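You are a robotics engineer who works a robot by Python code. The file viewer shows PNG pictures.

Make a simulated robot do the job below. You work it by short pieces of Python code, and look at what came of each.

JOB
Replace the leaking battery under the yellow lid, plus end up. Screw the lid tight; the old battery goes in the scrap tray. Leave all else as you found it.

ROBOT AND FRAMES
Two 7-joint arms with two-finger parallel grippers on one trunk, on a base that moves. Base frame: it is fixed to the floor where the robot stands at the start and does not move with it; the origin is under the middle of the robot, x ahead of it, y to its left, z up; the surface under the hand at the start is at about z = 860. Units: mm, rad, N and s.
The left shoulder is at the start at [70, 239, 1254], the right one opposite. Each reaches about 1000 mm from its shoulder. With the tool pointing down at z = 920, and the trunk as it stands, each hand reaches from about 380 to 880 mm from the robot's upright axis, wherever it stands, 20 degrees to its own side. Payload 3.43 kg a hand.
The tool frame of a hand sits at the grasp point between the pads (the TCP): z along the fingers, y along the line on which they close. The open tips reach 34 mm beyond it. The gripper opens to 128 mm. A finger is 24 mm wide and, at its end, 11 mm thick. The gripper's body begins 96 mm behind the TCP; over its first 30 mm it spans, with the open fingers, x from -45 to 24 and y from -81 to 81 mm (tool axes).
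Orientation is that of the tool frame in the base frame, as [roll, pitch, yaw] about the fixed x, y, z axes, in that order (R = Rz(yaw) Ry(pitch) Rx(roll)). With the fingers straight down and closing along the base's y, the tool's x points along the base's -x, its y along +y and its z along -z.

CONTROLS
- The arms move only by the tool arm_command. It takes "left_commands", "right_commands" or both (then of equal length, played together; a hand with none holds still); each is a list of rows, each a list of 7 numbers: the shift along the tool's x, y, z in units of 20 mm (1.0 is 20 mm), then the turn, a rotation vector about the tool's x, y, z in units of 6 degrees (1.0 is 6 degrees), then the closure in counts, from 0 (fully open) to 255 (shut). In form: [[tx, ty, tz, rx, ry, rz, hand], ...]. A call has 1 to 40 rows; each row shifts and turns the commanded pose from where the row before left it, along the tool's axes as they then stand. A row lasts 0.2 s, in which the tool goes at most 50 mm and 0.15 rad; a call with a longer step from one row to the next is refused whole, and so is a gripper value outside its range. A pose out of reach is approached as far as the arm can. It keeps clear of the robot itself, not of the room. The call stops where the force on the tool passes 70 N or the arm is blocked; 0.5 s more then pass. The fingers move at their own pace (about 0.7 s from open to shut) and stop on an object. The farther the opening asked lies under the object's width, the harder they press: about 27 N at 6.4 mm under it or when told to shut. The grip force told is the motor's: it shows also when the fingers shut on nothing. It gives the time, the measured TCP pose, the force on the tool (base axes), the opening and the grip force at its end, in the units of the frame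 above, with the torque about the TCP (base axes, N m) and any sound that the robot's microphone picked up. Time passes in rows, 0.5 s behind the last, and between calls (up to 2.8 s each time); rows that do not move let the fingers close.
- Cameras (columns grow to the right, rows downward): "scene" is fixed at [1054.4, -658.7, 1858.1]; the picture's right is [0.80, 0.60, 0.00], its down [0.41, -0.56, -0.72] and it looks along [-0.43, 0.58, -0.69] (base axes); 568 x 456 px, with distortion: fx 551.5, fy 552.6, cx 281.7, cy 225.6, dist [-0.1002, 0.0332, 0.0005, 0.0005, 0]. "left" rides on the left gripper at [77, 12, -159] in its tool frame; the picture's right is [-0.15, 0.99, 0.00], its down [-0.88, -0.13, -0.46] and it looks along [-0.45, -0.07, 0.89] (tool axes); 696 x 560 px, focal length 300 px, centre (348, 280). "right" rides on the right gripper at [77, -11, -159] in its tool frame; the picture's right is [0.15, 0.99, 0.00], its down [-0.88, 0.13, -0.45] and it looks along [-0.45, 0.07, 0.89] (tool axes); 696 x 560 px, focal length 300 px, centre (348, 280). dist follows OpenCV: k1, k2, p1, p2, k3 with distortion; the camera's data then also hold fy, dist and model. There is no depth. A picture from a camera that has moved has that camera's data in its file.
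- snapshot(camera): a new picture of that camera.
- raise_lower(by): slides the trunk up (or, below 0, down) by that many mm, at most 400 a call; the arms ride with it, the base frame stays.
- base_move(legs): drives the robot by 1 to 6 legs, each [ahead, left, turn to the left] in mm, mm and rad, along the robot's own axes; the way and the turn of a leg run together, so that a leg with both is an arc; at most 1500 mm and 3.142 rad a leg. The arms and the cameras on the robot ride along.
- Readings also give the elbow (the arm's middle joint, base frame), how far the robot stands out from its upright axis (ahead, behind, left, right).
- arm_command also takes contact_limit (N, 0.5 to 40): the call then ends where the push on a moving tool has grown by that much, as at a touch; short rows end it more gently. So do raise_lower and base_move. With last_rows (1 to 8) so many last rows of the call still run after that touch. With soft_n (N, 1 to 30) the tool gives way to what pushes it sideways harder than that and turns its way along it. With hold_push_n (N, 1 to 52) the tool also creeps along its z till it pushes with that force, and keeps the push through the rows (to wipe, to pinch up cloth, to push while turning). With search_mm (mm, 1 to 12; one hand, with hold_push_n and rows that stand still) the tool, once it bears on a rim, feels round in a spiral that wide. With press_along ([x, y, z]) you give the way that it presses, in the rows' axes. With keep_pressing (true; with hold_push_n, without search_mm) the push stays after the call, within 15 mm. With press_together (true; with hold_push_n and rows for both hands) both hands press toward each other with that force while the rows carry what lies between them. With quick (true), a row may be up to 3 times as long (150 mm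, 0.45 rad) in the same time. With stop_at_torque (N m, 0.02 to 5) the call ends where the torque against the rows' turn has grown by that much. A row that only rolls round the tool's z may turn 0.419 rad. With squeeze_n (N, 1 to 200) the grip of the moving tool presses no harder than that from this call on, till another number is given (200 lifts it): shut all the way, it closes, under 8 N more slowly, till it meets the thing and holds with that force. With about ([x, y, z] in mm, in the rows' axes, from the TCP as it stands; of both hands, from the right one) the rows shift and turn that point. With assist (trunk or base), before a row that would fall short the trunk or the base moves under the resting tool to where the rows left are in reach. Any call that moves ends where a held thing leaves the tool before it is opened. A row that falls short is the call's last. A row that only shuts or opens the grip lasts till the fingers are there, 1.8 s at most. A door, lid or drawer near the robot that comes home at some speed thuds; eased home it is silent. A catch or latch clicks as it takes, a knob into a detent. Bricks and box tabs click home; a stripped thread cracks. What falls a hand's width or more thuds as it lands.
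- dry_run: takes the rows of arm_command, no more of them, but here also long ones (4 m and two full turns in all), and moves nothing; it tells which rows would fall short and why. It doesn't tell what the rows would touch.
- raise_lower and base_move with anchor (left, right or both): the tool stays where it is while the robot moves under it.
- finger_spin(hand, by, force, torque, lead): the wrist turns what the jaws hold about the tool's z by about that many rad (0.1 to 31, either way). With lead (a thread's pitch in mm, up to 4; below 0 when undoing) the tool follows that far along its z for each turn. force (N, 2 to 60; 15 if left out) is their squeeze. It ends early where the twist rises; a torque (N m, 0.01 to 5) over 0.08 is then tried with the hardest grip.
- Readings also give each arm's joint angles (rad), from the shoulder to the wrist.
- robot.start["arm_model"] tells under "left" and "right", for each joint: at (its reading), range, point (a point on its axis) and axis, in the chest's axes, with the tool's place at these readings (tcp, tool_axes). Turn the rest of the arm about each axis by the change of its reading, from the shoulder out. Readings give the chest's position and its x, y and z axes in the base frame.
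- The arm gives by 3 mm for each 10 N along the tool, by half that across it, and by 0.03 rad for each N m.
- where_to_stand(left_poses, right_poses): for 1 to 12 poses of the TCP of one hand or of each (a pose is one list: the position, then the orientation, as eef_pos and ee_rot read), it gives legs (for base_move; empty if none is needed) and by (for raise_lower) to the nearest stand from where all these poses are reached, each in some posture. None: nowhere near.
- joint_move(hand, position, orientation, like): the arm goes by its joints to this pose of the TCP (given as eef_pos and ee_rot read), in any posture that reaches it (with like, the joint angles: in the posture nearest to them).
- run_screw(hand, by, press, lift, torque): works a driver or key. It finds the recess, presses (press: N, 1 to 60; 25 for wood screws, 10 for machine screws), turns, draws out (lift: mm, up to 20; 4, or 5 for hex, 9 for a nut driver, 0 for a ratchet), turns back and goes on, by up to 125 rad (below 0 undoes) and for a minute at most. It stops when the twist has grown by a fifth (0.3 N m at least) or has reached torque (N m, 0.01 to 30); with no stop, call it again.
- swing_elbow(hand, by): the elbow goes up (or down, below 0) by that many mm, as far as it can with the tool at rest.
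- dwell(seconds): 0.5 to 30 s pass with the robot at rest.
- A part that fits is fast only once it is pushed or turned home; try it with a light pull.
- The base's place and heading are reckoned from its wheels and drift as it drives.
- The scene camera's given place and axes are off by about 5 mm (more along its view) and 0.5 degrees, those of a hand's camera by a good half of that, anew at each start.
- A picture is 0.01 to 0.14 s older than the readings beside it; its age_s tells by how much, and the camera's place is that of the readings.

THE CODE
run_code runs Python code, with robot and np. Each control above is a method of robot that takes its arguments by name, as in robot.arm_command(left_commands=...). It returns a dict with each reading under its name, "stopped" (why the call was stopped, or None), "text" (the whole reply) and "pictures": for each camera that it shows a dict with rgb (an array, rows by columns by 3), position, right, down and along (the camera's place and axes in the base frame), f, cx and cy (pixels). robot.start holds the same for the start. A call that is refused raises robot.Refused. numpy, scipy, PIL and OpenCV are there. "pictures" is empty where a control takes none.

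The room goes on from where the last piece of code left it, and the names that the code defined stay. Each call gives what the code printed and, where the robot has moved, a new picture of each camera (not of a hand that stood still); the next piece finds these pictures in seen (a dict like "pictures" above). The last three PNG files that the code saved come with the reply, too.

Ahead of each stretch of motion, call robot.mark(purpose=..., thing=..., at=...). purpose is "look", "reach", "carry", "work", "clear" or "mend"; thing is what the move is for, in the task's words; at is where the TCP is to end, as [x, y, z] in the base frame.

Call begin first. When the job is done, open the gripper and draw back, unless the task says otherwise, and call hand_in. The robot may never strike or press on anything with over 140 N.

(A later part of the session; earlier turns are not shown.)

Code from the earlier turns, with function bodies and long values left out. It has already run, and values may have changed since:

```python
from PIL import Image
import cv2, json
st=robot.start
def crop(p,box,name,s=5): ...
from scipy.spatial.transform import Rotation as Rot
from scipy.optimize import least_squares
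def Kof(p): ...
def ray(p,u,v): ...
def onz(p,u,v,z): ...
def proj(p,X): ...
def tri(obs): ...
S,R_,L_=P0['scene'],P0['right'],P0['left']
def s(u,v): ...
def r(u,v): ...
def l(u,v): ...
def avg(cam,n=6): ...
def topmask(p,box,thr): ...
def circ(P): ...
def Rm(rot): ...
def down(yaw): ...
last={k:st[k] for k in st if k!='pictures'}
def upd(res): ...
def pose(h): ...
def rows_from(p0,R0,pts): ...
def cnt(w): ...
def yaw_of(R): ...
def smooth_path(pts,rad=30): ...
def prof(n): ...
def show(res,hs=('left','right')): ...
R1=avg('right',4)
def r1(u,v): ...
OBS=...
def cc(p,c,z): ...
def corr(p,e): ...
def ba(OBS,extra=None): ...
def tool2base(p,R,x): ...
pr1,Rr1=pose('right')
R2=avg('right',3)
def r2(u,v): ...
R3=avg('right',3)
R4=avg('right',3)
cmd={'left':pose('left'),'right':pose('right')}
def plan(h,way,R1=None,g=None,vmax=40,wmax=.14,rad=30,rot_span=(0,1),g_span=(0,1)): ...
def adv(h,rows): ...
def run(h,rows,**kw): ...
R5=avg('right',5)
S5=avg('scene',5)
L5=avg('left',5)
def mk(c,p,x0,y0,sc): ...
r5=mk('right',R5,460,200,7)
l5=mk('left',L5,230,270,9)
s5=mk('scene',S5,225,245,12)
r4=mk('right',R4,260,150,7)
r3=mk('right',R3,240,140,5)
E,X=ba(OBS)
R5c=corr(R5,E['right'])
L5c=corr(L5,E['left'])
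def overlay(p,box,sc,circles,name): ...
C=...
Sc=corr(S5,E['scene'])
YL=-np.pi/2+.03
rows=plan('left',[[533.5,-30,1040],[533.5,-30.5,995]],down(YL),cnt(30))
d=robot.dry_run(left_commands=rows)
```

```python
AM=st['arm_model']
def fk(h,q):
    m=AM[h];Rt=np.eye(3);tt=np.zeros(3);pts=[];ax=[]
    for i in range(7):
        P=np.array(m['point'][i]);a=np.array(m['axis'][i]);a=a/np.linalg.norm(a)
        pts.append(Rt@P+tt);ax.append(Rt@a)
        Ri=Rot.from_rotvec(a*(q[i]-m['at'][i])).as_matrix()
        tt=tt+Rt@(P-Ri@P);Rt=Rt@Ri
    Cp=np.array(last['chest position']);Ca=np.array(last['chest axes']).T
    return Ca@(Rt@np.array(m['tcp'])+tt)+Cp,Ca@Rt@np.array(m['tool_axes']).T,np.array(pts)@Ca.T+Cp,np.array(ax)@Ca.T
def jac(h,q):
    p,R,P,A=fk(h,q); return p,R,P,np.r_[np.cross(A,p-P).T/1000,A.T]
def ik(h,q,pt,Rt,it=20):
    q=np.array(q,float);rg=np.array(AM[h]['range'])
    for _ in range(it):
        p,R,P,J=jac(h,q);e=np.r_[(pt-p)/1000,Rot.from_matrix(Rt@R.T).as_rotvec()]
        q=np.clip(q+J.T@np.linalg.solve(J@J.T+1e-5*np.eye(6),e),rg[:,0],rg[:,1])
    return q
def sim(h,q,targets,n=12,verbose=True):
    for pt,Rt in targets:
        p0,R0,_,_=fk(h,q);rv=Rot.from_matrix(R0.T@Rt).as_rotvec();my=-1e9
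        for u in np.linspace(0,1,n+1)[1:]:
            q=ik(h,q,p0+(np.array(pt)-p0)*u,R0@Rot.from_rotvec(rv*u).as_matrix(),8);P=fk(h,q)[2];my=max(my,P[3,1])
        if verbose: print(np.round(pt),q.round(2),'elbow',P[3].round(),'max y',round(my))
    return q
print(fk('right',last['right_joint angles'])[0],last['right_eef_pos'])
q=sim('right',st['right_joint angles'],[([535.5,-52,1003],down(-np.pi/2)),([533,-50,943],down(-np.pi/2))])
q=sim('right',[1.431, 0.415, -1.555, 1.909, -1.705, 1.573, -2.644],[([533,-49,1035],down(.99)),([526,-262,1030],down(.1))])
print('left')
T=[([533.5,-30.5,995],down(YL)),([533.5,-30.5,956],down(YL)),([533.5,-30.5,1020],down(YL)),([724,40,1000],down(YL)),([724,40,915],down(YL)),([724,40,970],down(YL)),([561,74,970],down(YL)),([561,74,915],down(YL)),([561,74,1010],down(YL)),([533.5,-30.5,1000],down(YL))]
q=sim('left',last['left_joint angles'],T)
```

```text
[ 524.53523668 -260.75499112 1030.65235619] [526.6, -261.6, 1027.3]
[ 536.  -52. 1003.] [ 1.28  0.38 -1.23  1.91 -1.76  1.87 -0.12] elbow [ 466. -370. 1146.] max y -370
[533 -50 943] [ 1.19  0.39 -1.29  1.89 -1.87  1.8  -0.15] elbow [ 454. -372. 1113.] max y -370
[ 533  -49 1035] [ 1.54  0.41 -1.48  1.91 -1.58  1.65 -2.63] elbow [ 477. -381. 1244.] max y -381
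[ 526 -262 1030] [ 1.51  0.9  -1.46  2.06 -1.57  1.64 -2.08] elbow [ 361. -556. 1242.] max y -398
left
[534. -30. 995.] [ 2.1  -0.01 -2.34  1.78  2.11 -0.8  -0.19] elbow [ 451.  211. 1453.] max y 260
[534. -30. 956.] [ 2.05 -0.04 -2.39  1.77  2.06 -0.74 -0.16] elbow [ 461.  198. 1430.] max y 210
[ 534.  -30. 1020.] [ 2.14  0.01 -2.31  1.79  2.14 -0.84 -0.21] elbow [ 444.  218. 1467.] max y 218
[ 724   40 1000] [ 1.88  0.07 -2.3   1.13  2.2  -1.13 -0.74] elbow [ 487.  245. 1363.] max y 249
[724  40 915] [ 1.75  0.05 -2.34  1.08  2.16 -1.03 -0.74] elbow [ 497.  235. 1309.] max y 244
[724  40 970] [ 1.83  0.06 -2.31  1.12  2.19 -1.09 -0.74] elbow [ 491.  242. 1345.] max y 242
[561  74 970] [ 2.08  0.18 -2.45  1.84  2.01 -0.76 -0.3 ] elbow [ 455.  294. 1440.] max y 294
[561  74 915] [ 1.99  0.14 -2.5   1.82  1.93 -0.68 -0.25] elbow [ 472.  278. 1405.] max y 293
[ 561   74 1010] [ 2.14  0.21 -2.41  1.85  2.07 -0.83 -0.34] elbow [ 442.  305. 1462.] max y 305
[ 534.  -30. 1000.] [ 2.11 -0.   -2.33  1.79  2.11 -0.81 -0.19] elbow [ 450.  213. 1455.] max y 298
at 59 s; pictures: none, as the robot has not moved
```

```python
q0=sim('left',last['left_joint angles'],T[:1],verbose=False)
def nullwalk(h,q,pt,Rt,ytarget):
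    for _ in range(400):
        p,R,P,J=jac(h,q)
        if P[3,1]<=ytarget: break
        n=np.linalg.svd(J)[2][-1]
        if fk(h,q+n*.01)[2][3,1]>P[3,1]: n=-n
        q=ik(h,q+n*.01,np.array(pt),Rt,4)
    return q
for yt in (180,150,120):
    q1=nullwalk('left',q0,*T[0],yt); print('---',yt,q1.round(3))
    sim('left',q1,T)
    qa=np.array(last['left_joint angles'])
    for u in np.linspace(0,1,6):
        p,R,P,A=fk('left',qa+(q1-qa)*u); print('   path',p.round(),R[:,2].round(2),P[3].round())
```

```text
--- 180 [ 2.178 -0.091 -2.45   1.784  2.279 -0.69  -0.305]
[534. -30. 995.] [ 2.18 -0.09 -2.45  1.78  2.28 -0.69 -0.31] elbow [ 434.  179. 1477.] max y 179
[534. -30. 956.] [ 2.12 -0.13 -2.5   1.77  2.24 -0.62 -0.28] elbow [ 445.  165. 1453.] max y 178
[ 534.  -30. 1020.] [ 2.21 -0.07 -2.42  1.79  2.3  -0.74 -0.32] elbow [ 427.  188. 1491.] max y 188
[ 724   40 1000] [ 1.92  0.03 -2.41  1.13  2.34 -1.07 -0.8 ] elbow [ 482.  228. 1379.] max y 230
[724  40 915] [ 1.79  0.   -2.46  1.08  2.29 -0.97 -0.79] elbow [ 495.  219. 1324.] max y 228
[724  40 970] [ 1.88  0.02 -2.43  1.12  2.32 -1.03 -0.8 ] elbow [ 487.  225. 1361.] max y 225
[561  74 970] [ 2.14  0.09 -2.57  1.84  2.17 -0.64 -0.4 ] elbow [ 446.  259. 1464.] max y 260
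[561  74 915] [ 2.02  0.09 -2.57  1.82  2.01 -0.61 -0.29] elbow [ 468.  259. 1418.] max y 259
[ 561   74 1010] [ 2.17  0.17 -2.46  1.85  2.13 -0.77 -0.38] elbow [ 437.  290. 1475.] max y 290
[ 534.  -30. 1000.] [ 2.14 -0.04 -2.38  1.79  2.19 -0.76 -0.24] elbow [ 442.  199. 1467.] max y 282
   path [ 342.  110. 1152.] [ 0.  0. -1.] [ 216.  268. 1659.]
   path [ 389.   84. 1132.] [-0.    0.01 -1.  ] [ 270.  251. 1636.]
   path [ 432.   57. 1106.] [-0.    0.01 -1.  ] [ 319.  233. 1606.]
   path [ 472.   28. 1074.] [-0.    0.01 -1.  ] [ 364.  215. 1569.]
   path [ 5.060e+02 -1.000e+00  1.037e+03] [-0.    0.01 -1.  ] [ 402.  197. 1525.]
   path [534. -31. 995.] [ 0. -0. -1.] [ 434.  179. 1477.]
--- 150 [ 2.236 -0.167 -2.543  1.784  2.463 -0.608 -0.446]
[534. -30. 995.] [ 2.24 -0.17 -2.54  1.78  2.46 -0.61 -0.45] elbow [ 418.  149. 1493.] max y 149
[534. -30. 956.] [ 2.16 -0.19 -2.57  1.77  2.39 -0.56 -0.39] elbow [ 433.  142. 1465.] max y 148
[ 534.  -30. 1020.] [ 2.26 -0.12 -2.49  1.79  2.43 -0.67 -0.42] elbow [ 414.  166. 1504.] max y 166
[ 724   40 1000] [ 1.95 -0.01 -2.5   1.13  2.44 -1.03 -0.85] elbow [ 479.  215. 1389.] max y 215
[724  40 915] [ 1.82 -0.03 -2.54  1.08  2.4  -0.93 -0.84] elbow [ 492.  206. 1333.] max y 215
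[724  40 970] [ 1.9  -0.02 -2.52  1.12  2.42 -0.99 -0.85] elbow [ 484.  212. 1371.] max y 212
[561  74 970] [ 2.15  0.09 -2.57  1.84  2.17 -0.64 -0.41] elbow [ 445.  258. 1465.] max y 258
[561  74 915] [ 2.02  0.09 -2.57  1.82  2.01 -0.61 -0.29] elbow [ 468.  259. 1418.] max y 259
[ 561   74 1010] [ 2.17  0.17 -2.46  1.85  2.13 -0.77 -0.38] elbow [ 437.  290. 1475.] max y 290
[ 534.  -30. 1000.] [ 2.14 -0.04 -2.38  1.79  2.19 -0.76 -0.24] elbow [ 442.  199. 1467.] max y 282
   path [ 342.  110. 1152.] [ 0.  0. -1.] [ 216.  268. 1659.]
   path [ 390.   84. 1132.] [ 0.  0. -1.] [ 266.  245. 1638.]
   path [ 434.   58. 1106.] [-0.    0.01 -1.  ] [ 311.  221. 1611.]
   path [ 474.   30. 1074.] [-0.    0.01 -1.  ] [ 353.  197. 1577.]
   path [5.070e+02 1.000e+00 1.036e+03] [-0.    0.01 -1.  ] [ 388.  173. 1537.]
   path [534. -31. 995.] [-0.  0. -1.] [ 418.  149. 1493.]
--- 120 [ 2.253 -0.193 -2.566  1.784  2.533 -0.584 -0.502]
[534. -30. 995.] [ 2.25 -0.19 -2.57  1.78  2.52 -0.59 -0.49] elbow [ 413.  142. 1496.] max y 142
[534. -30. 956.] [ 2.16 -0.19 -2.57  1.77  2.39 -0.56 -0.39] elbow [ 433.  142. 1465.] max y 142
[ 534.  -30. 1020.] [ 2.26 -0.12 -2.49  1.79  2.44 -0.67 -0.42] elbow [ 414.  166. 1504.] max y 166
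[ 724   40 1000] [ 1.95 -0.01 -2.5   1.13  2.44 -1.03 -0.85] elbow [ 479.  215. 1389.] max y 215
[724  40 915] [ 1.82 -0.03 -2.54  1.08  2.4  -0.93 -0.84] elbow [ 492.  206. 1333.] max y 215
[724  40 970] [ 1.9  -0.02 -2.52  1.12  2.42 -0.99 -0.85] elbow [ 484.  212. 1371.] max y 212
[561  74 970] [ 2.15  0.09 -2.57  1.84  2.17 -0.64 -0.41] elbow [ 445.  258. 1465.] max y 258
[561  74 915] [ 2.02  0.09 -2.57  1.82  2.01 -0.61 -0.29] elbow [ 468.  259. 1418.] max y 259
[ 561   74 1010] [ 2.17  0.17 -2.46  1.85  2.13 -0.77 -0.38] elbow [ 437.  290. 1475.] max y 290
[ 534.  -30. 1000.] [ 2.14 -0.04 -2.38  1.79  2.19 -0.76 -0.24] elbow [ 442.  199. 1467.] max y 282
   path [ 342.  110. 1152.] [ 0.  0. -1.] [ 216.  268. 1659.]
   path [ 390.   84. 1132.] [-0.  0. -1.] [ 264.  242. 1639.]
   path [ 434.   57. 1106.] [-0.    0.01 -1.  ] [ 309.  216. 1612.]
   path [ 473.   28. 1074.] [-0.    0.01 -1.  ] [ 349.  190. 1579.]
   path [ 506.   -2. 1037.] [-0.  0. -1.] [ 384.  165. 1540.]
   path [532. -34. 996.] [-0.   -0.01 -1.  ] [ 412.  139. 1497.]
at 59 s; pictures: none, as the robot has not moved
```

```python
tgt=np.array([533.5,-30.5,1002])
q1=ik('left',nullwalk('left',q0,*T[0],168),tgt,down(YL))
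robot.mark(purpose='reach',thing='leaking battery',at=[533.5,-30.5,956])
res=upd(robot.joint_move(hand='left',position=list(map(float,tgt)),orientation=list(map(float,Rot.from_matrix(down(YL)).as_euler('xyz'))),like=list(map(float,q1))))
show(res); print(q1.round(3),res['stands out'])
cmd['left']=(tgt,down(YL))
```

```text
t 61.8 stopped: None
left eef_pos=[534.7, -30.5, 1002.2] ee_rot=[3.141, -0.004, 1.6] wrist_force=[0.2, -0.2, -0.3] ft_torque=[0.05, -0.01, -0.02] gripper_width=127.9 grip_force=0.1 joint angles=[2.189, -0.072, -2.424, 1.799, 2.253, -0.714, -0.281] elbow=[433.0, 186.6, 1480.6]
right eef_pos=[527.1, -261.8, 1027.0] ee_rot=[-3.141, 0.002, -3.039] wrist_force=[-0.6, 0.2, -0.5] ft_torque=[-0.03, -0.03, 0.03] gripper_width=56.5 grip_force=26.7 joint angles=[1.508, 0.902, -1.45, 2.073, -1.576, 1.651, -2.079] elbow=[361.0, -556.9, 1241.0]
[ 2.213 -0.115 -2.48   1.785  2.356 -0.667 -0.363] [615.0, 299.0, 304.0, 630.0]
at 62 s; pictures: scene, left
```

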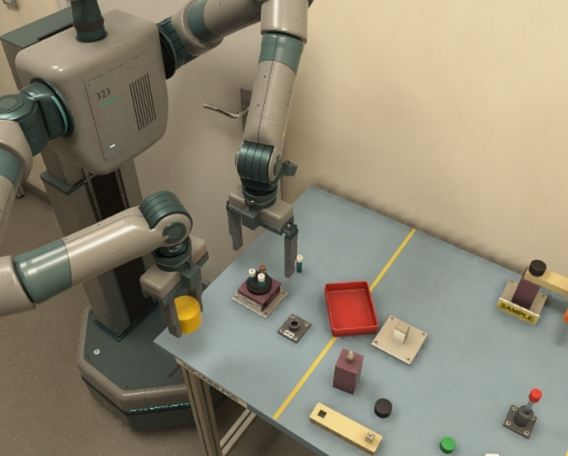

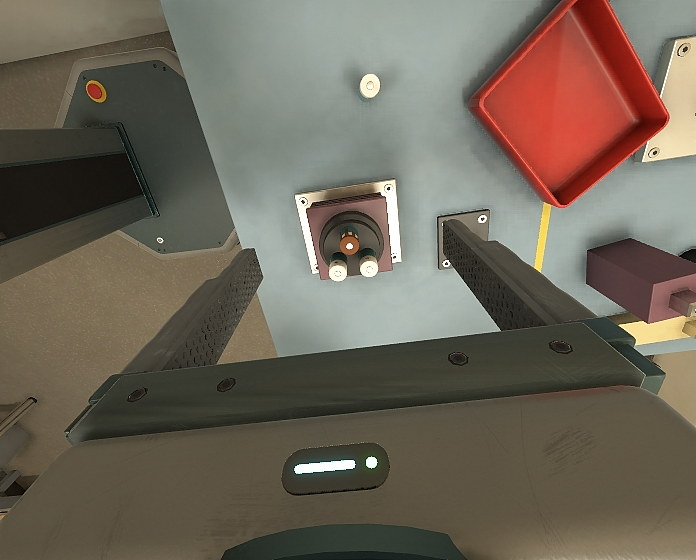

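```python
L6=avg('left',5); R6=avg('right',4)
print({k:v for k,v in L6.items() if k!='rgb'})
crop(L6,(285,170,415,295),'a.png',9)
crop(L6,(350,65,390,105),'b.png',14)
Image.fromarray(R6['rgb']).save('c.png')
```

```text
{'position': array([ 542. ,   45.4, 1161.1]), 'right': array([ 0.9931, -0.1173,  0.0011]), 'down': array([-0.1051, -0.8853,  0.453 ]), 'along': array([-0.0522, -0.45  , -0.8915]), 'f': 299.5, 'cx': 348.0, 'cy': 280.0, 'age_s': 0.03}
at 62 s; pictures: a.png, b.png, c.png
```

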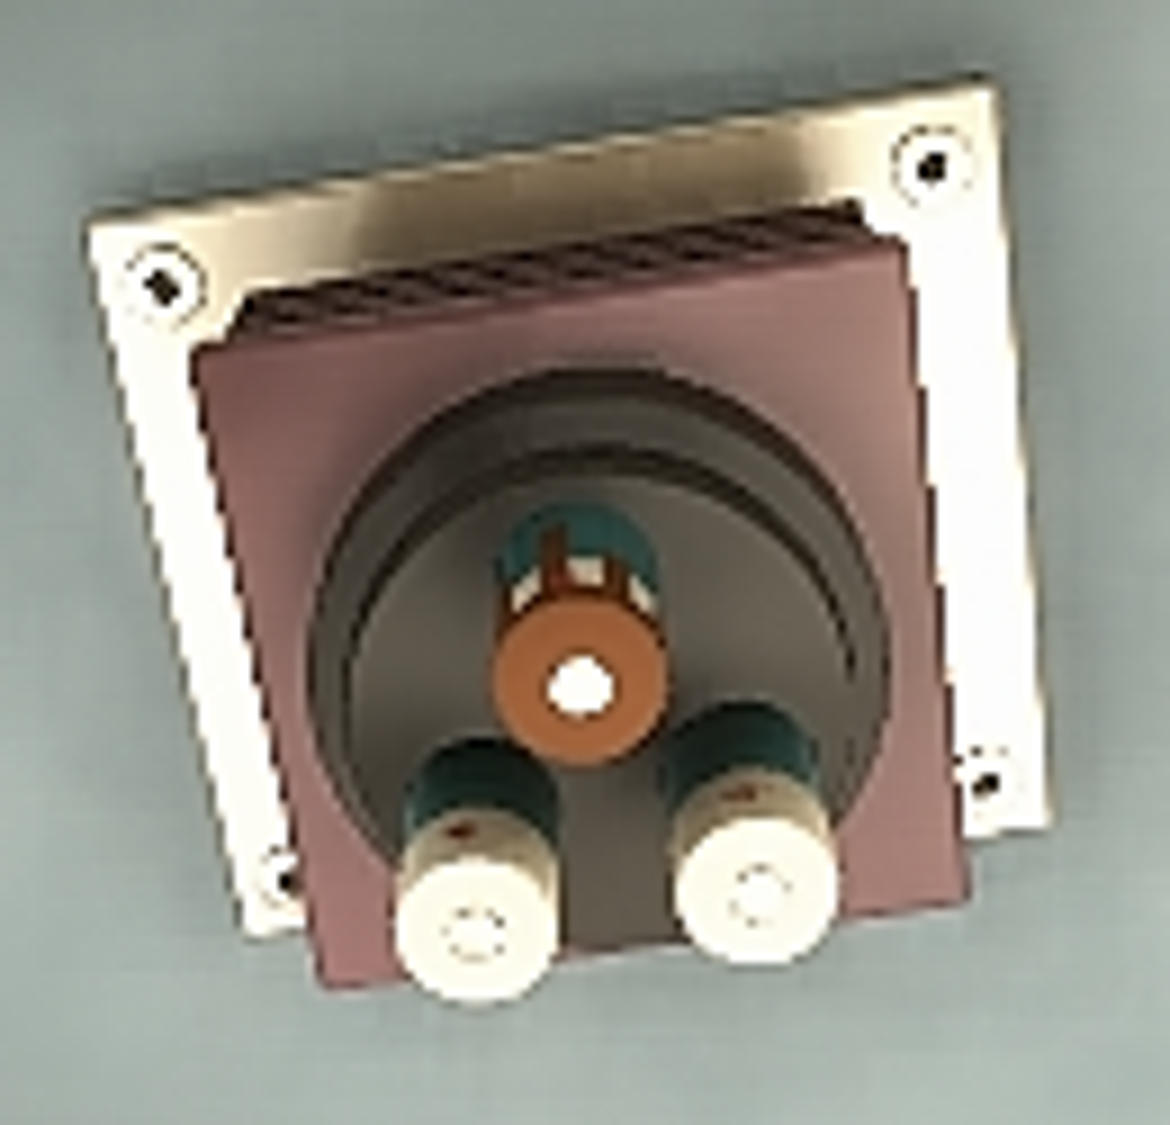

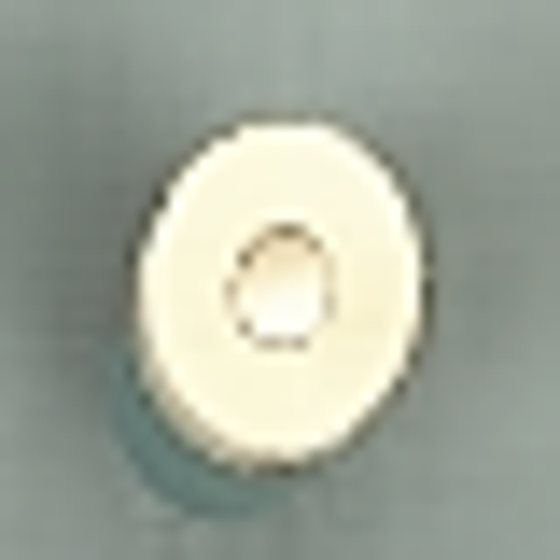

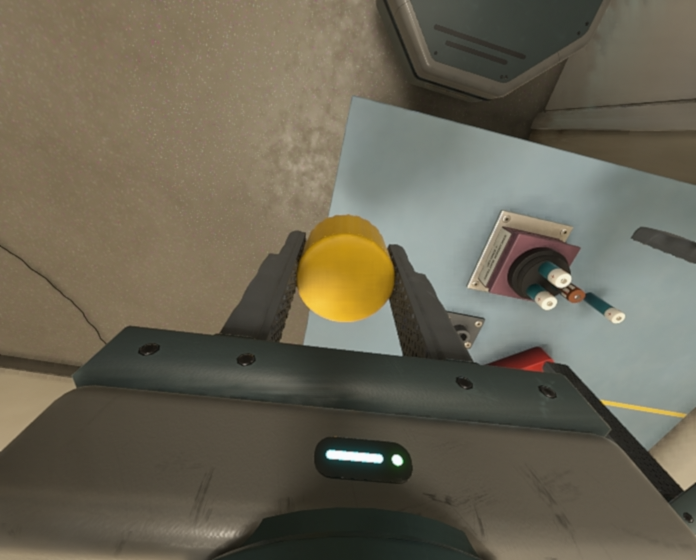

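```python
l6=mk('left',L6,285,170,9)
OBS['A']+=[l6(161,287)];OBS['B']+=[l6(933,167)];OBS['C']+=[l6(987,783)];OBS['D']+=[l6(288,881)]
OBS['old']+=[l6(581,685)];OBS['g1']+=[l6(476,934)];OBS['g2']+=[l6(759,894)];OBS['bat']+=[mk('left',L6,350,65,14)(282,288)]
pl6,Rl6=pose('left')
FT=[(225+295/10-.5,235+133/10-.5),(225+383/10-.5,235+425/10-.5),(425+(780-600)/10-.5,205+162/10-.5),(425+(780-600)/10-.5,205+480/10-.5)]
FR=[r1(*uv)[1:] for uv in [(107,448),(103,598),(762,540),(725,680)]]
def tipsL(E): return np.array([Rl6.T@(onz(corr(L6,E['left']),*uv,pl6[2]-34)-pl6) for uv in FT])
def tipsR(E): return np.array([Rr1.T@(onz(corr(R1,E['right']),*uv,pr1[2]-34)-pr1) for uv in FR])
E,X=ba(OBS); print(tipsL(E).round(1),tipsL(E).mean(0),tipsR(E).mean(0))
ex=lambda E,X: np.r_[tipsL(E).mean(0)[:2]/.4,tipsR(E).mean(0)[:2]/.4]
E,X=ba(OBS,ex); print(tipsL(E).mean(0),tipsR(E).mean(0))
L6c=corr(L6,E['left'])
for k in ('old','g1','g2','bat'): print(k,onz(L6c,*OBS[k][-1][2:],X[k][2]).round(1))
print('cam in tool',Rl6.T@(L6['position']-pl6), Rm(st['left_ee_rot']).T@(L_['position']-st['left_eef_pos']))
R1c=corr(R1,E['right'])
print('tray',tri([(L6c,473,101),(R1c,487,123)]),tri([(L6c,561,208),(R1c,537,238)]),tri([(L6c,669,119),(R1c,642,187)]))
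for uv in [(473,101),(561,208),(669,119)]: print(onz(L6c,*uv,885).round())
print(onz(R1c,618,44,885).round())
```

```text
chi2 70.09866000060208 dof 88
scene [-1.   0.8 -2.3] [-0.0025 -0.0013  0.0075]
right [-0.1 -0.7 -2.6] [0.0015 0.009  0.0052]
left [-2.1 -2.8  1.3] [-0.0081  0.0078 -0.0005]
A [490.6 -13.6 862.4] [0.2 0.2 1.7] [0.7, 0.3, 0.2, 0.4, 0.2, 0.2, 0.5, 0.2]
B [574.5 -10.9 862.2] [0.3 0.2 1.9] [0.2, 0.4, 0.1, 0.5, 0.1, 0.4, 0.3]
C [577.1 -83.  861.9] [0.3 0.3 1.8] [0.4, 0.4, 0.5, 0.3, 0.4]
D [492.7 -85.4 862.3] [0.2 0.2 1.7] [0.2, 0.5, 0.3, 0.3, 0.5, 0.5, 0.4]
bat [560.7  70.5 904.5] [0.3 0.3 1.8] [0.0, 0.6, 0.3, 0.6, 0.5, 0.2, 0.6]
n1 [630.9 -53.1 862.4] [0.3 0.3 1.8] [0.1, 0.3, 0.4, 0.4, 0.3, 0.3]
n2 [667.5 -52.4 862.2] [0.6 0.5 2. ] [0.2, 0.1]
n3 [669.  -96.9 861.1] [0.4 0.4 1.9] [0.2, 0.0, 0.1]
lid [533.7 -49.  950.2] [0.2 0.2 1.7] [0.4, 0.6, 0.1, 0.4, 0.1]
old [533.2 -33.7 944.5] [0.3 0.3 1.6] [0.3, 0.3, 0.6, 0.2]
g1 [521.4 -55.7 944.7] [0.3 0.3 1.6] [0.2, 0.3, 0.2, 0.3]
g2 [546.6 -54.9 944.4] [0.3 0.3 1.6] [0.2, 0.2, 0.1, 0.2]
[[ 13.4 -64.3  34. ]
 [ -9.  -64.5  33.9]
 [ 13.9  62.2  34.1]
 [ -8.6  62.2  34. ]] [ 2.42203681 -1.08333856 34.00932413] [ 0.74445351 -0.52043967 34.00270078]
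chi2 89.0472702086734 dof 92
scene [-1.   0.5 -2.6] [-0.0015 -0.0012  0.008 ]
right [-0.   0.7 -4.7] [0.0018 0.0089 0.0058]
left [-1.2 -1.  -1.1] [-0.0069  0.0056 -0.0015]
A [490.7 -13.7 865.3] [0.2 0.2 0.9] [0.7, 0.4, 0.2, 0.3, 0.2, 0.3, 0.6, 0.4]
B [574.5 -11.  865. ] [0.2 0.2 1.2] [0.2, 0.5, 0.1, 0.6, 0.1, 0.4, 0.4]
C [577.1 -83.  864.7] [0.3 0.3 1. ] [0.3, 0.4, 0.5, 0.3, 0.5]
D [492.8 -85.4 865.1] [0.2 0.2 0.9] [0.3, 0.6, 0.2, 0.4, 0.4, 0.5, 0.7]
bat [560.9  70.3 907.1] [0.3 0.3 1. ] [0.1, 0.6, 0.3, 0.5, 0.5, 0.3, 0.4]
n1 [630.9 -53.2 865.1] [0.3 0.3 1. ] [0.2, 0.3, 0.4, 0.4, 0.3, 0.3]
n2 [667.4 -52.5 865. ] [0.6 0.4 1.4] [0.2, 0.1]
n3 [668.9 -97.  863.8] [0.4 0.4 1.2] [0.2, 0.0, 0.2]
lid [533.8 -49.1 952.8] [0.2 0.2 0.8] [0.4, 0.7, 0.1, 0.4, 0.2]
old [533.5 -33.9 947.4] [0.3 0.3 0.8] [0.4, 0.4, 0.5, 0.3]
g1 [521.6 -56.  947.6] [0.3 0.3 0.8] [0.3, 0.4, 0.2, 0.4]
g2 [546.8 -55.1 947.2] [0.3 0.3 0.8] [0.3, 0.3, 0.1, 0.4]
[ 0.91208515 -0.89391343 34.00339655] [-0.38109517 -0.28529212 33.99918476]
old [533.7 -34.1 947.4]
g1 [521.9 -56.2 947.6]
g2 [547.  -55.3 947.2]
bat [560.6  70.4 907.1]
cam in tool [  76.28947303    9.60712192 -158.59044585] [  77.45276562   10.74005371 -159.01628955]
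tray (array([666.7,  52.6, 825.5]), [1.8, 1.8]) (array([736.3, -46. , 876.4]), [0.6, 0.6]) (array([846.5,  16.9, 841.8]), [1.3, 1.3])
[643.  52. 885.]
[731. -44. 885.]
[804.  21. 885.]
[724. 113. 885.]
at 62 s; pictures: none, as the robot has not moved
```

```python
MOUNT={}
for h,pp in (('left',L_),('right',R_)):
    Rt=Rm(st[h+'_ee_rot']); M=Rt.T@np.stack([pp['right'],pp['down'],pp['along']],1)
    MOUNT[h]=(np.array([77.1,11.6 if h=='left' else -11.3,-159]),M)
def tcp_from(h,p):
    M=np.stack([p['right'],p['down'],p['along']],1); Rt=M@MOUNT[h][1].T
    return np.array(p['position'])-Rt@MOUNT[h][0],Rt
pl6,Rl6=tcp_from('left',L6); pr1,Rr1=tcp_from('right',R1); print(pl6,pr1)
for q in (R2,R3,R4,R5,R6): print(tcp_from('right',q)[0].round(1))
E,X=ba(OBS,ex); print(tipsL(E).round(1),tipsL(E).mean(0),tipsR(E).mean(0))
L6c=corr(L6,E['left'])
for k in ('old','g1','g2','bat'): print(k,onz(L6c,*OBS[k][-1][2:],X[k][2]).round(1))
```

```text
[ 533.023095    -31.62848872 1001.89379993] [ 536.24825401  -53.00800433 1006.20657642]
[532.6 -48.2 943.6]
[533.1 -48.6 949.1]
[533.3 -48.5 957.1]
[ 526.  -261.1 1027.5]
[ 526.5 -261.3 1027.3]
chi2 92.2658948265826 dof 92
scene [-1.2  0.1 -3.1] [-0.0008 -0.0014  0.0068]
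right [-0.2  1.1 -6.1] [0.0009 0.0096 0.0051]
left [-2.   0.1 -2.6] [-0.0062  0.0072 -0.0005]
A [490.6 -13.8 866.9] [0.2 0.2 0.9] [0.7, 0.4, 0.3, 0.4, 0.2, 0.4, 0.5, 0.5]
B [574.4 -11.  866.7] [0.2 0.2 1.2] [0.2, 0.5, 0.2, 0.6, 0.0, 0.3, 0.3]
C [576.9 -83.1 866.6] [0.3 0.3 1. ] [0.3, 0.4, 0.5, 0.4, 0.4]
D [492.8 -85.4 866.7] [0.2 0.2 0.9] [0.2, 0.6, 0.2, 0.4, 0.4, 0.6, 0.7]
bat [560.7  70.2 909. ] [0.3 0.3 1. ] [0.1, 0.6, 0.3, 0.6, 0.5, 0.3, 0.5]
n1 [630.8 -53.1 866.8] [0.3 0.3 1. ] [0.2, 0.4, 0.5, 0.4, 0.2, 0.2]
n2 [667.3 -52.4 866.8] [0.6 0.4 1.4] [0.2, 0.1]
n3 [668.8 -96.9 865.6] [0.4 0.4 1.1] [0.2, 0.0, 0.2]
lid [533.7 -49.  954.4] [0.2 0.2 0.8] [0.4, 0.7, 0.1, 0.3, 0.2]
old [533.2 -34.  949.1] [0.3 0.3 0.8] [0.3, 0.4, 0.6, 0.2]
g1 [521.3 -56.1 949.3] [0.3 0.3 0.8] [0.2, 0.4, 0.2, 0.3]
g2 [546.5 -55.3 948.9] [0.3 0.3 0.8] [0.2, 0.3, 0.0, 0.3]
[[ 12.5 -64.6  33.9]
 [-10.4 -64.8  33.9]
 [ 12.7  65.2  34.1]
 [-10.4  65.2  34.1]] [ 1.12846089  0.2564807  34.00304107] [-0.41293762 -0.16429372 33.99855923]
old [533.3 -34.2 949.1]
g1 [521.4 -56.3 949.3]
g2 [546.6 -55.5 948.9]
bat [560.3  70.3 909. ]
at 62 s; pictures: none, as the robot has not moved
```

```python
robot.mark(purpose='reach',thing='leaking battery',at=[533.4,-30.8,962])
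res=run('left',plan('left',[[533.5,-30.5,962]],down(YL),cnt(28),vmax=12,g_span=(0,.6)))
L7=avg('left',4); R7=avg('right',4)
print(tcp_from('left',L7)[0].round(1))
crop(L7,(280,180,420,320),'a.png',8)
crop(R7,(480,210,660,350),'b.png',7)
```

```text
t 63.3 stopped: None
left eef_pos=[533.1, -31.6, 962.1] ee_rot=[-3.141, -0.006, 1.6] wrist_force=[-0.2, -0.1, 0.6] ft_torque=[0.01, -0.01, -0.01] gripper_width=27.7 grip_force=0.0 joint angles=[2.054, -0.021, -2.351, 1.789, 2.035, -0.777, -0.131] elbow=[457.9, 207.3, 1429.2]
  | left joints allow a turn about the tool's z of: [2.967, -3.316]
  cmd [533.5 -30.5 962. ]
[534.6 -30.9 961.7]
at 63 s; pictures: scene, left, a.png, b.png
```

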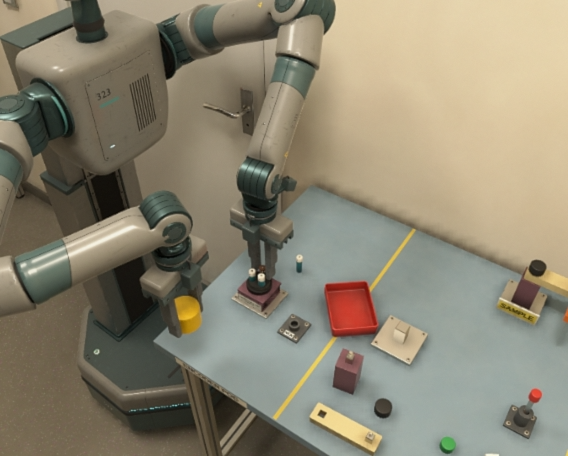

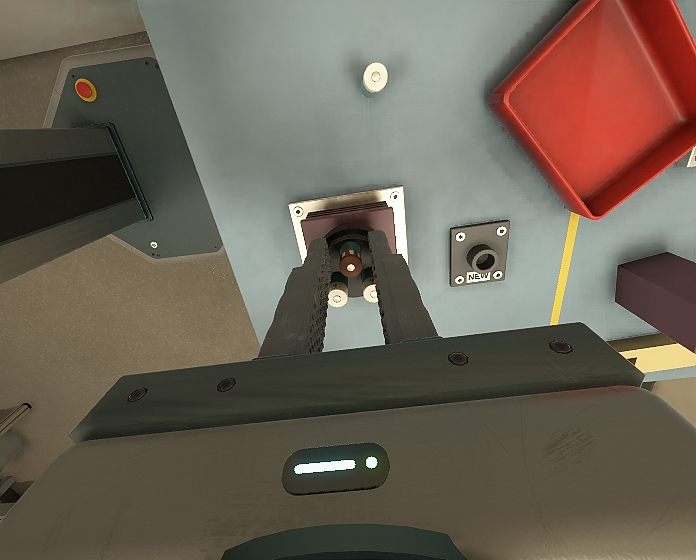

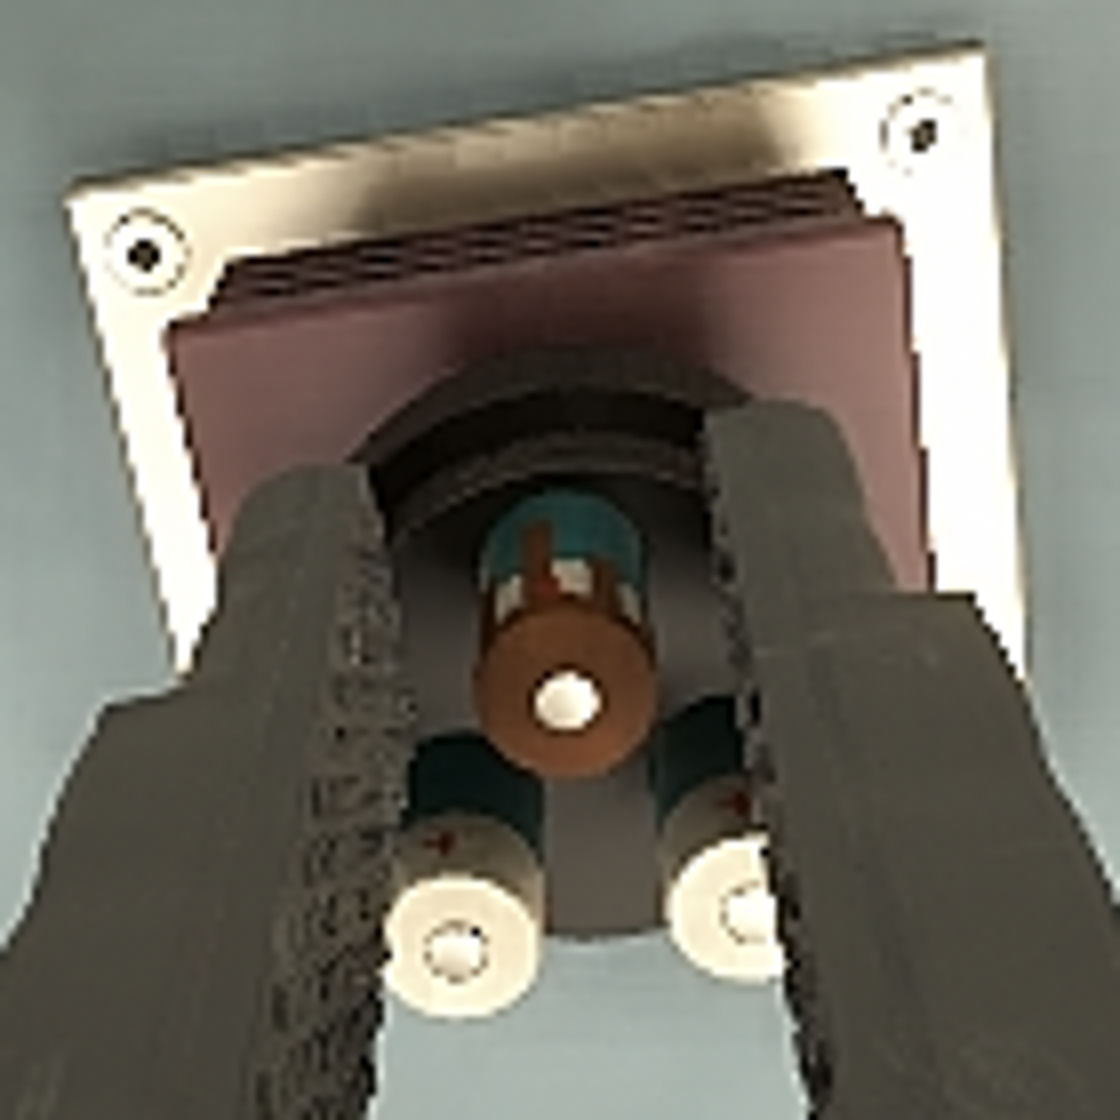

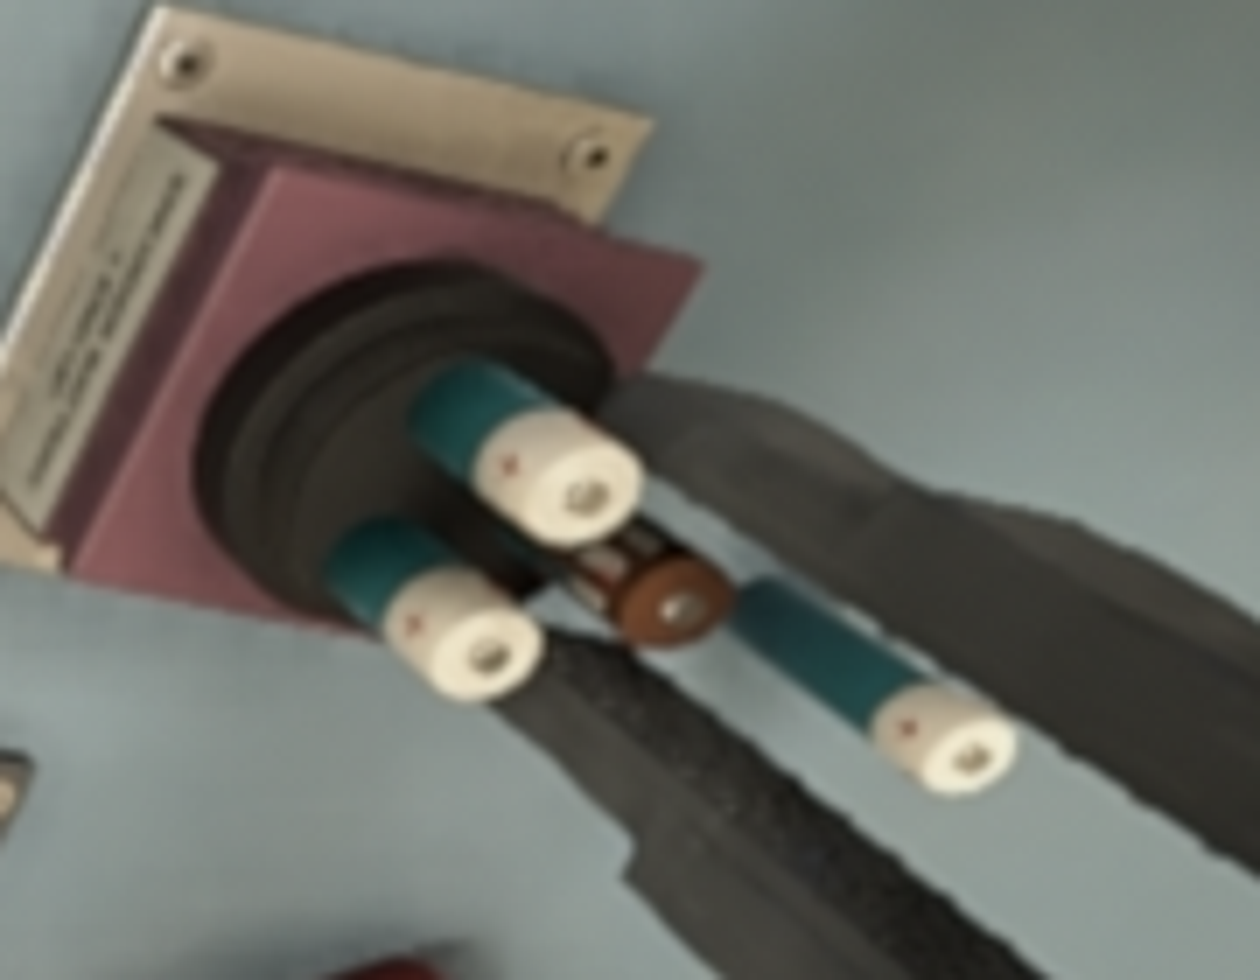

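```python
def ik_q3(q,pt,Rt,q3):
    def f(x):
        qq=np.r_[x[:2],q3,x[2:]];p,R,_,_=fk('left',qq);return np.r_[(p-pt)/300,Rot.from_matrix(Rt@R.T).as_rotvec()]
    x=least_squares(f,np.r_[q[:2],q[3:]]).x; qq=np.r_[x[:2],q3,x[2:]]; return qq,fk('left',qq)[2][3]
ql=np.array(last['left_joint angles'])
for nm,pt in (('holder',[533,-31,962]),('holder up',[533,-31,1010]),('tray',[724,35,915]),('tray up',[724,35,970]),('new',[561,73,922]),('new up',[561,73,975]),('new back160',[721,73,922]),('new back120',[681,73,922]),('new right100',[561,173,922]),('new back160 right50',[721,123,922])):
    print(nm,[(q3,round(ik_q3(ql,np.array(pt,float),down(YL),q3)[1][1])) for q3 in (-2.42,-2.33,-2.25,-2.15)])
l7=mk('left',L7,280,180,8)
OBS['A']+=[l7(145,255)];OBS['B']+=[l7(923,134)]
OBS['old']+=[l7(567,701)];OBS['g1']+=[l7(457,951)];OBS['g2']+=[l7(750,911)]
E,X=ba(OBS); E,X=ba(OBS,lambda E,X:ex(E,X)*.5)
L7c=corr(L7,E['left']);pl7,Rl7=tcp_from('left',L7)
print('old in tool',Rl7.T@(onz(L7c,*l7(567,701)[2:],X['old'][2])-pl7))
for uv in ((365,467),(703,413)): print(Rl7.T@(onz(L7c,*l7(*uv)[2:],pl7[2]-34)-pl7))
```

```text
holder [(-2.42, 188), (-2.33, 213), (-2.25, 232), (-2.15, 252)]
holder up [(-2.42, 187), (-2.33, 212), (-2.25, 232), (-2.15, 252)]
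tray [(-2.42, 220), (-2.33, 232), (-2.25, 241), (-2.15, 252)]
tray up [(-2.42, 223), (-2.33, 235), (-2.25, 245), (-2.15, 256)]
new [(-2.42, 299), (-2.33, 321), (-2.25, 337), (-2.15, 354)]
new up [(-2.42, 300), (-2.33, 322), (-2.25, 338), (-2.15, 356)]
new back160 [(-2.42, 254), (-2.33, 266), (-2.25, 277), (-2.15, 288)]
new back120 [(-2.42, 271), (-2.33, 286), (-2.25, 298), (-2.15, 311)]
new right100 [(-2.42, 403), (-2.33, 420), (-2.25, 433), (-2.15, 447)]
new back160 right50 [(-2.42, 295), (-2.33, 307), (-2.25, 318), (-2.15, 329)]
chi2 218.18668728059174 dof 98
scene [-1.5  0.5 -3.5] [-0.0035 -0.0011  0.0067]
right [ 0.2 -2.  -1.6] [0.0004 0.0081 0.0046]
left [-5.8 -1.3  0.6] [-0.0033  0.0166  0.0047]
A [490.4 -13.3 859.9] [0.2 0.2 1.7] [0.6, 0.3, 0.1, 0.6, 0.1, 0.1, 0.3, 1.2, 1.4]
B [574.9 -10.6 859.6] [0.2 0.2 1.9] [0.5, 0.4, 0.3, 0.6, 0.1, 0.7, 0.7, 2.0]
C [576.7 -83.4 860.9] [0.3 0.3 1.7] [0.2, 0.4, 0.7, 0.4, 0.4]
D [492.4 -85.5 860.4] [0.2 0.2 1.7] [0.3, 0.5, 0.1, 0.5, 0.5, 0.6, 1.0]
bat [560.5  70.9 902.6] [0.3 0.3 1.7] [0.1, 0.9, 0.5, 0.9, 0.4, 0.2, 1.3]
n1 [631.  -52.8 860.2] [0.3 0.3 1.7] [0.3, 0.5, 0.5, 0.3, 0.3, 0.2]
n2 [667.5 -52.2 860.3] [0.6 0.5 2. ] [0.2, 0.1]
n3 [669.1 -96.8 859.1] [0.4 0.4 1.9] [0.2, 0.0, 0.2]
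lid [533.6 -48.8 948.2] [0.2 0.2 1.6] [0.4, 0.4, 0.4, 0.3, 0.2]
old [532.7 -33.9 943. ] [0.3 0.3 1.6] [0.4, 0.3, 0.6, 1.4, 1.2]
g1 [520.8 -56.  943.3] [0.3 0.3 1.6] [0.3, 0.4, 0.2, 1.4, 1.1]
g2 [546.  -55.3 943. ] [0.3 0.3 1.6] [0.2, 0.4, 0.1, 1.3, 1.1]
chi2 230.82058955770594 dof 102
scene [-1.5  0.  -4. ] [-0.002  -0.0011  0.0068]
right [ 0.1 -0.2 -4.5] [0.0007 0.0085 0.0048]
left [-5.4  0.4 -2.3] [-0.0034  0.0156  0.0045]
A [490.5 -13.4 863.7] [0.2 0.2 1.2] [0.6, 0.3, 0.1, 0.6, 0.1, 0.2, 0.4, 1.3, 1.4]
B [574.9 -10.8 863.4] [0.2 0.2 1.4] [0.5, 0.4, 0.3, 0.6, 0.1, 0.7, 0.7, 2.0]
C [576.7 -83.4 864.6] [0.3 0.3 1.3] [0.2, 0.4, 0.6, 0.4, 0.4]
D [492.5 -85.5 864.1] [0.2 0.2 1.2] [0.3, 0.5, 0.1, 0.6, 0.5, 0.6, 1.1]
bat [560.5  70.7 906.3] [0.3 0.3 1.3] [0.1, 0.8, 0.4, 0.9, 0.4, 0.1, 1.2]
n1 [631.  -52.9 863.9] [0.3 0.3 1.3] [0.3, 0.5, 0.5, 0.3, 0.2, 0.2]
n2 [667.4 -52.3 864.1] [0.6 0.5 1.6] [0.1, 0.1]
n3 [669.  -96.8 862.9] [0.4 0.4 1.4] [0.2, 0.0, 0.2]
lid [533.7 -48.9 951.8] [0.2 0.2 1.1] [0.4, 0.5, 0.4, 0.3, 0.1]
old [532.8 -34.  946.7] [0.3 0.3 1.1] [0.4, 0.3, 0.6, 1.5, 1.2]
g1 [520.9 -56.1 946.9] [0.3 0.3 1.1] [0.3, 0.4, 0.2, 1.4, 1.2]
g2 [546.1 -55.4 946.6] [0.3 0.3 1.1] [0.2, 0.4, 0.1, 1.3, 1.1]
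old in tool [-2.74004121 -1.19781363 15.06302572]
[ 12.91212012 -15.9482538   34.03662539]
[13.30782822 13.17135358 34.07710585]
at 63 s; pictures: none, as the robot has not moved
```

```python
robot.mark(purpose='reach',thing='leaking battery',at=[533.5,-30.5,962])
res=run('left',[[0,0,0,0,0,0,255]],squeeze_n=20)
L8=avg('left',4); R8=avg('right',3)
print(tcp_from('left',L8)[0].round(1))
crop(L8,(280,180,420,320),'a.png',8)
crop(R8,(480,210,660,350),'b.png',7)
```

```text
t 64.1 stopped: None
left eef_pos=[532.9, -31.7, 962.3] ee_rot=[-3.139, -0.007, 1.598] wrist_force=[-0.1, 0.4, 1.1] ft_torque=[-0.01, -0.04, -0.02] gripper_width=13.1 grip_force=18.7 joint angles=[2.053, -0.019, -2.349, 1.789, 2.035, -0.778, -0.131] elbow=[462.5, 208.0, 1432.0]
  | left joints allow a turn about the tool's z of: [2.967, -3.316]
  cmd [533.5 -30.5 962. ]
[534.3 -31.  962. ]
at 64 s; pictures: scene, left, a.png, b.png
```

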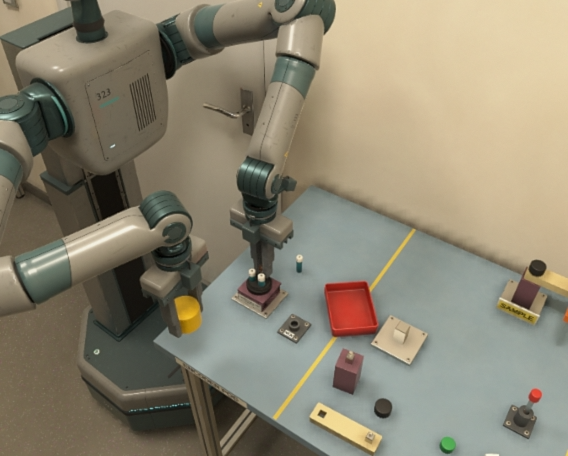

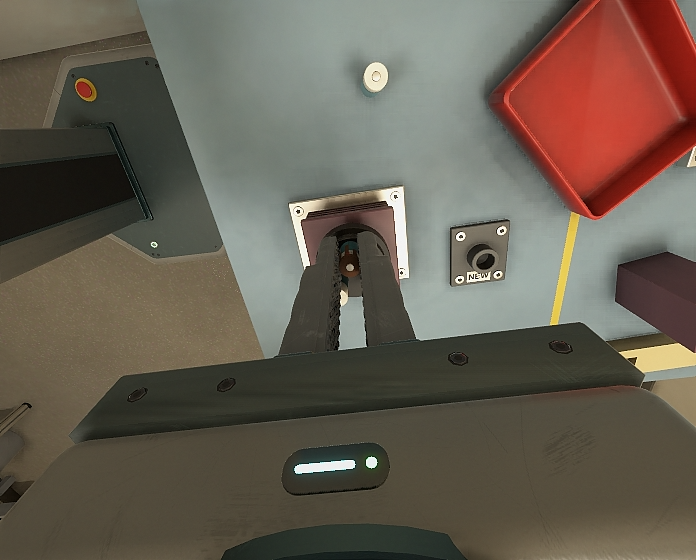

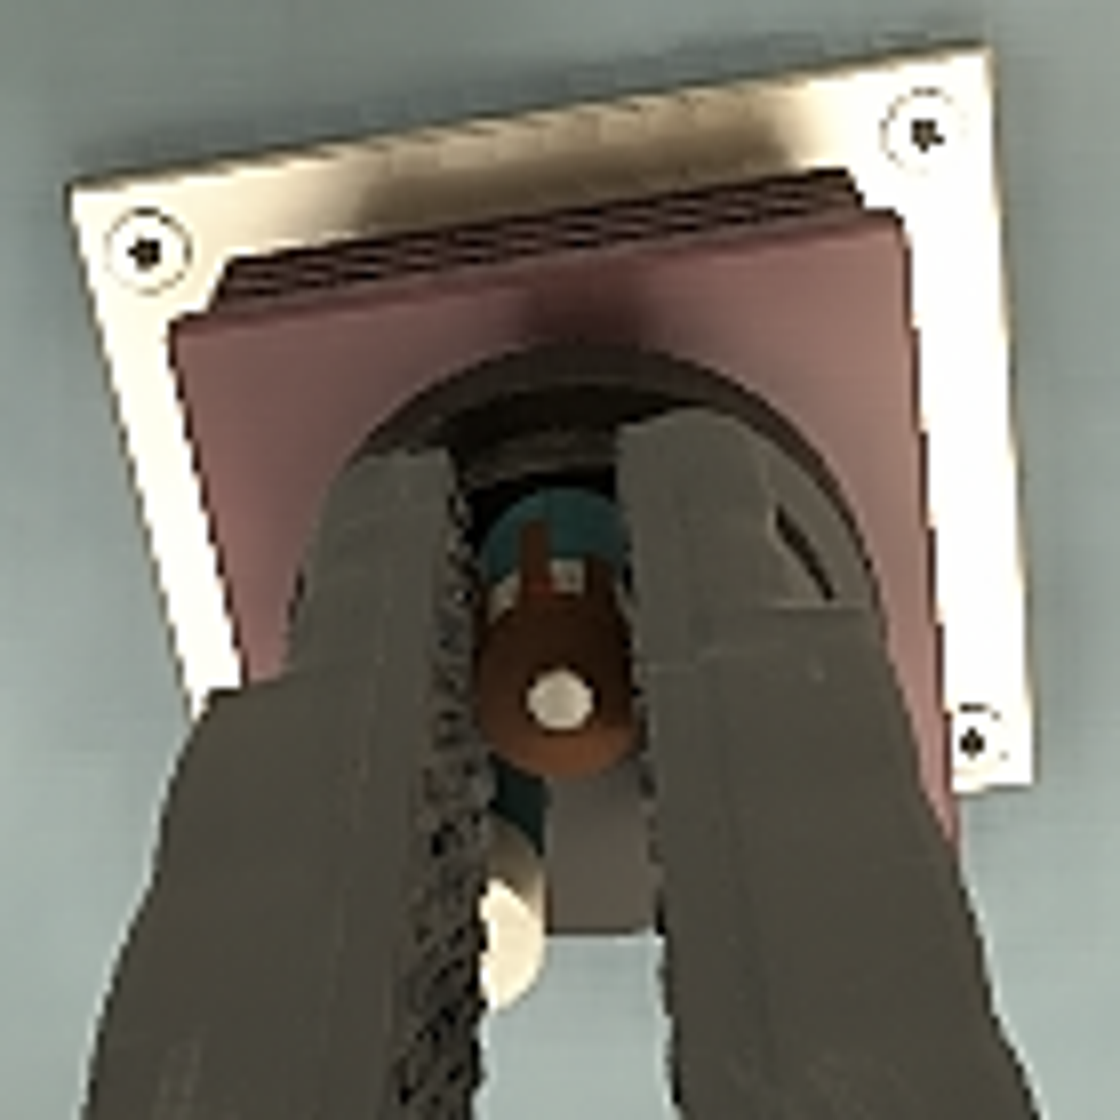

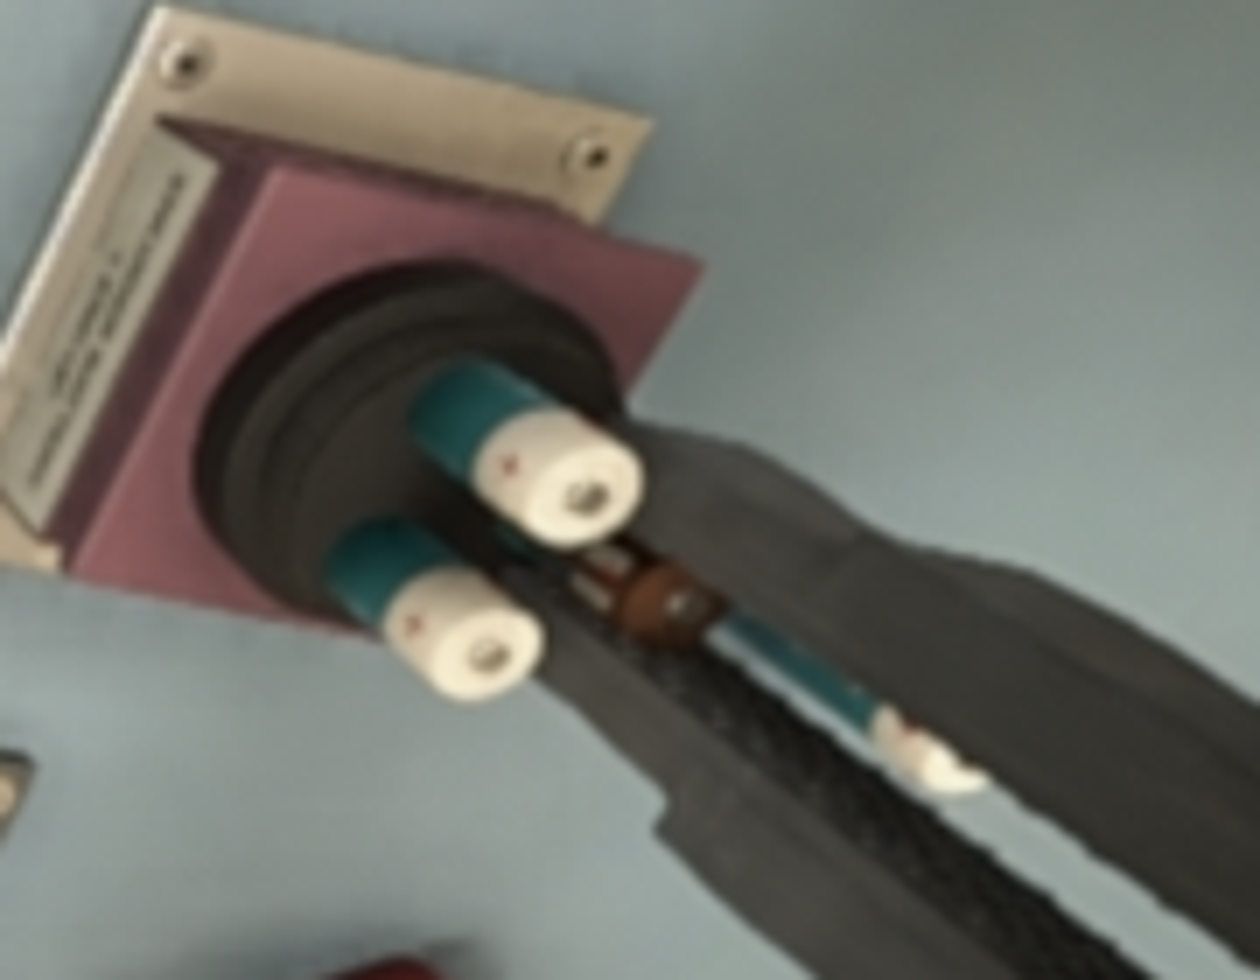

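```python
robot.mark(purpose='carry',thing='old battery',at=[724,30,924])
res=run('left',plan('left',[[533.5,-30.5,1022],[724,30,1000],[724,30,936]],down(YL),255,vmax=24,rad=26))
print(res['stands out'])
```

```text
t 67.5 stopped: None
left eef_pos=[725.1, 27.9, 936.3] ee_rot=[-3.139, -0.007, 1.598] wrist_force=[-0.5, 0.0, 0.6] ft_torque=[-0.04, -0.01, 0.02] gripper_width=13.1 grip_force=18.3 joint angles=[1.721, 0.091, -2.145, 1.103, 1.981, -1.157, -0.663] elbow=[500.3, 250.3, 1298.1]
  | left joints allow a turn about the tool's z of: [2.269, -3.84]
  cmd [724.  30. 936.]
[791.0, 299.0, 337.0, 631.0]
at 68 s; pictures: scene, left
```

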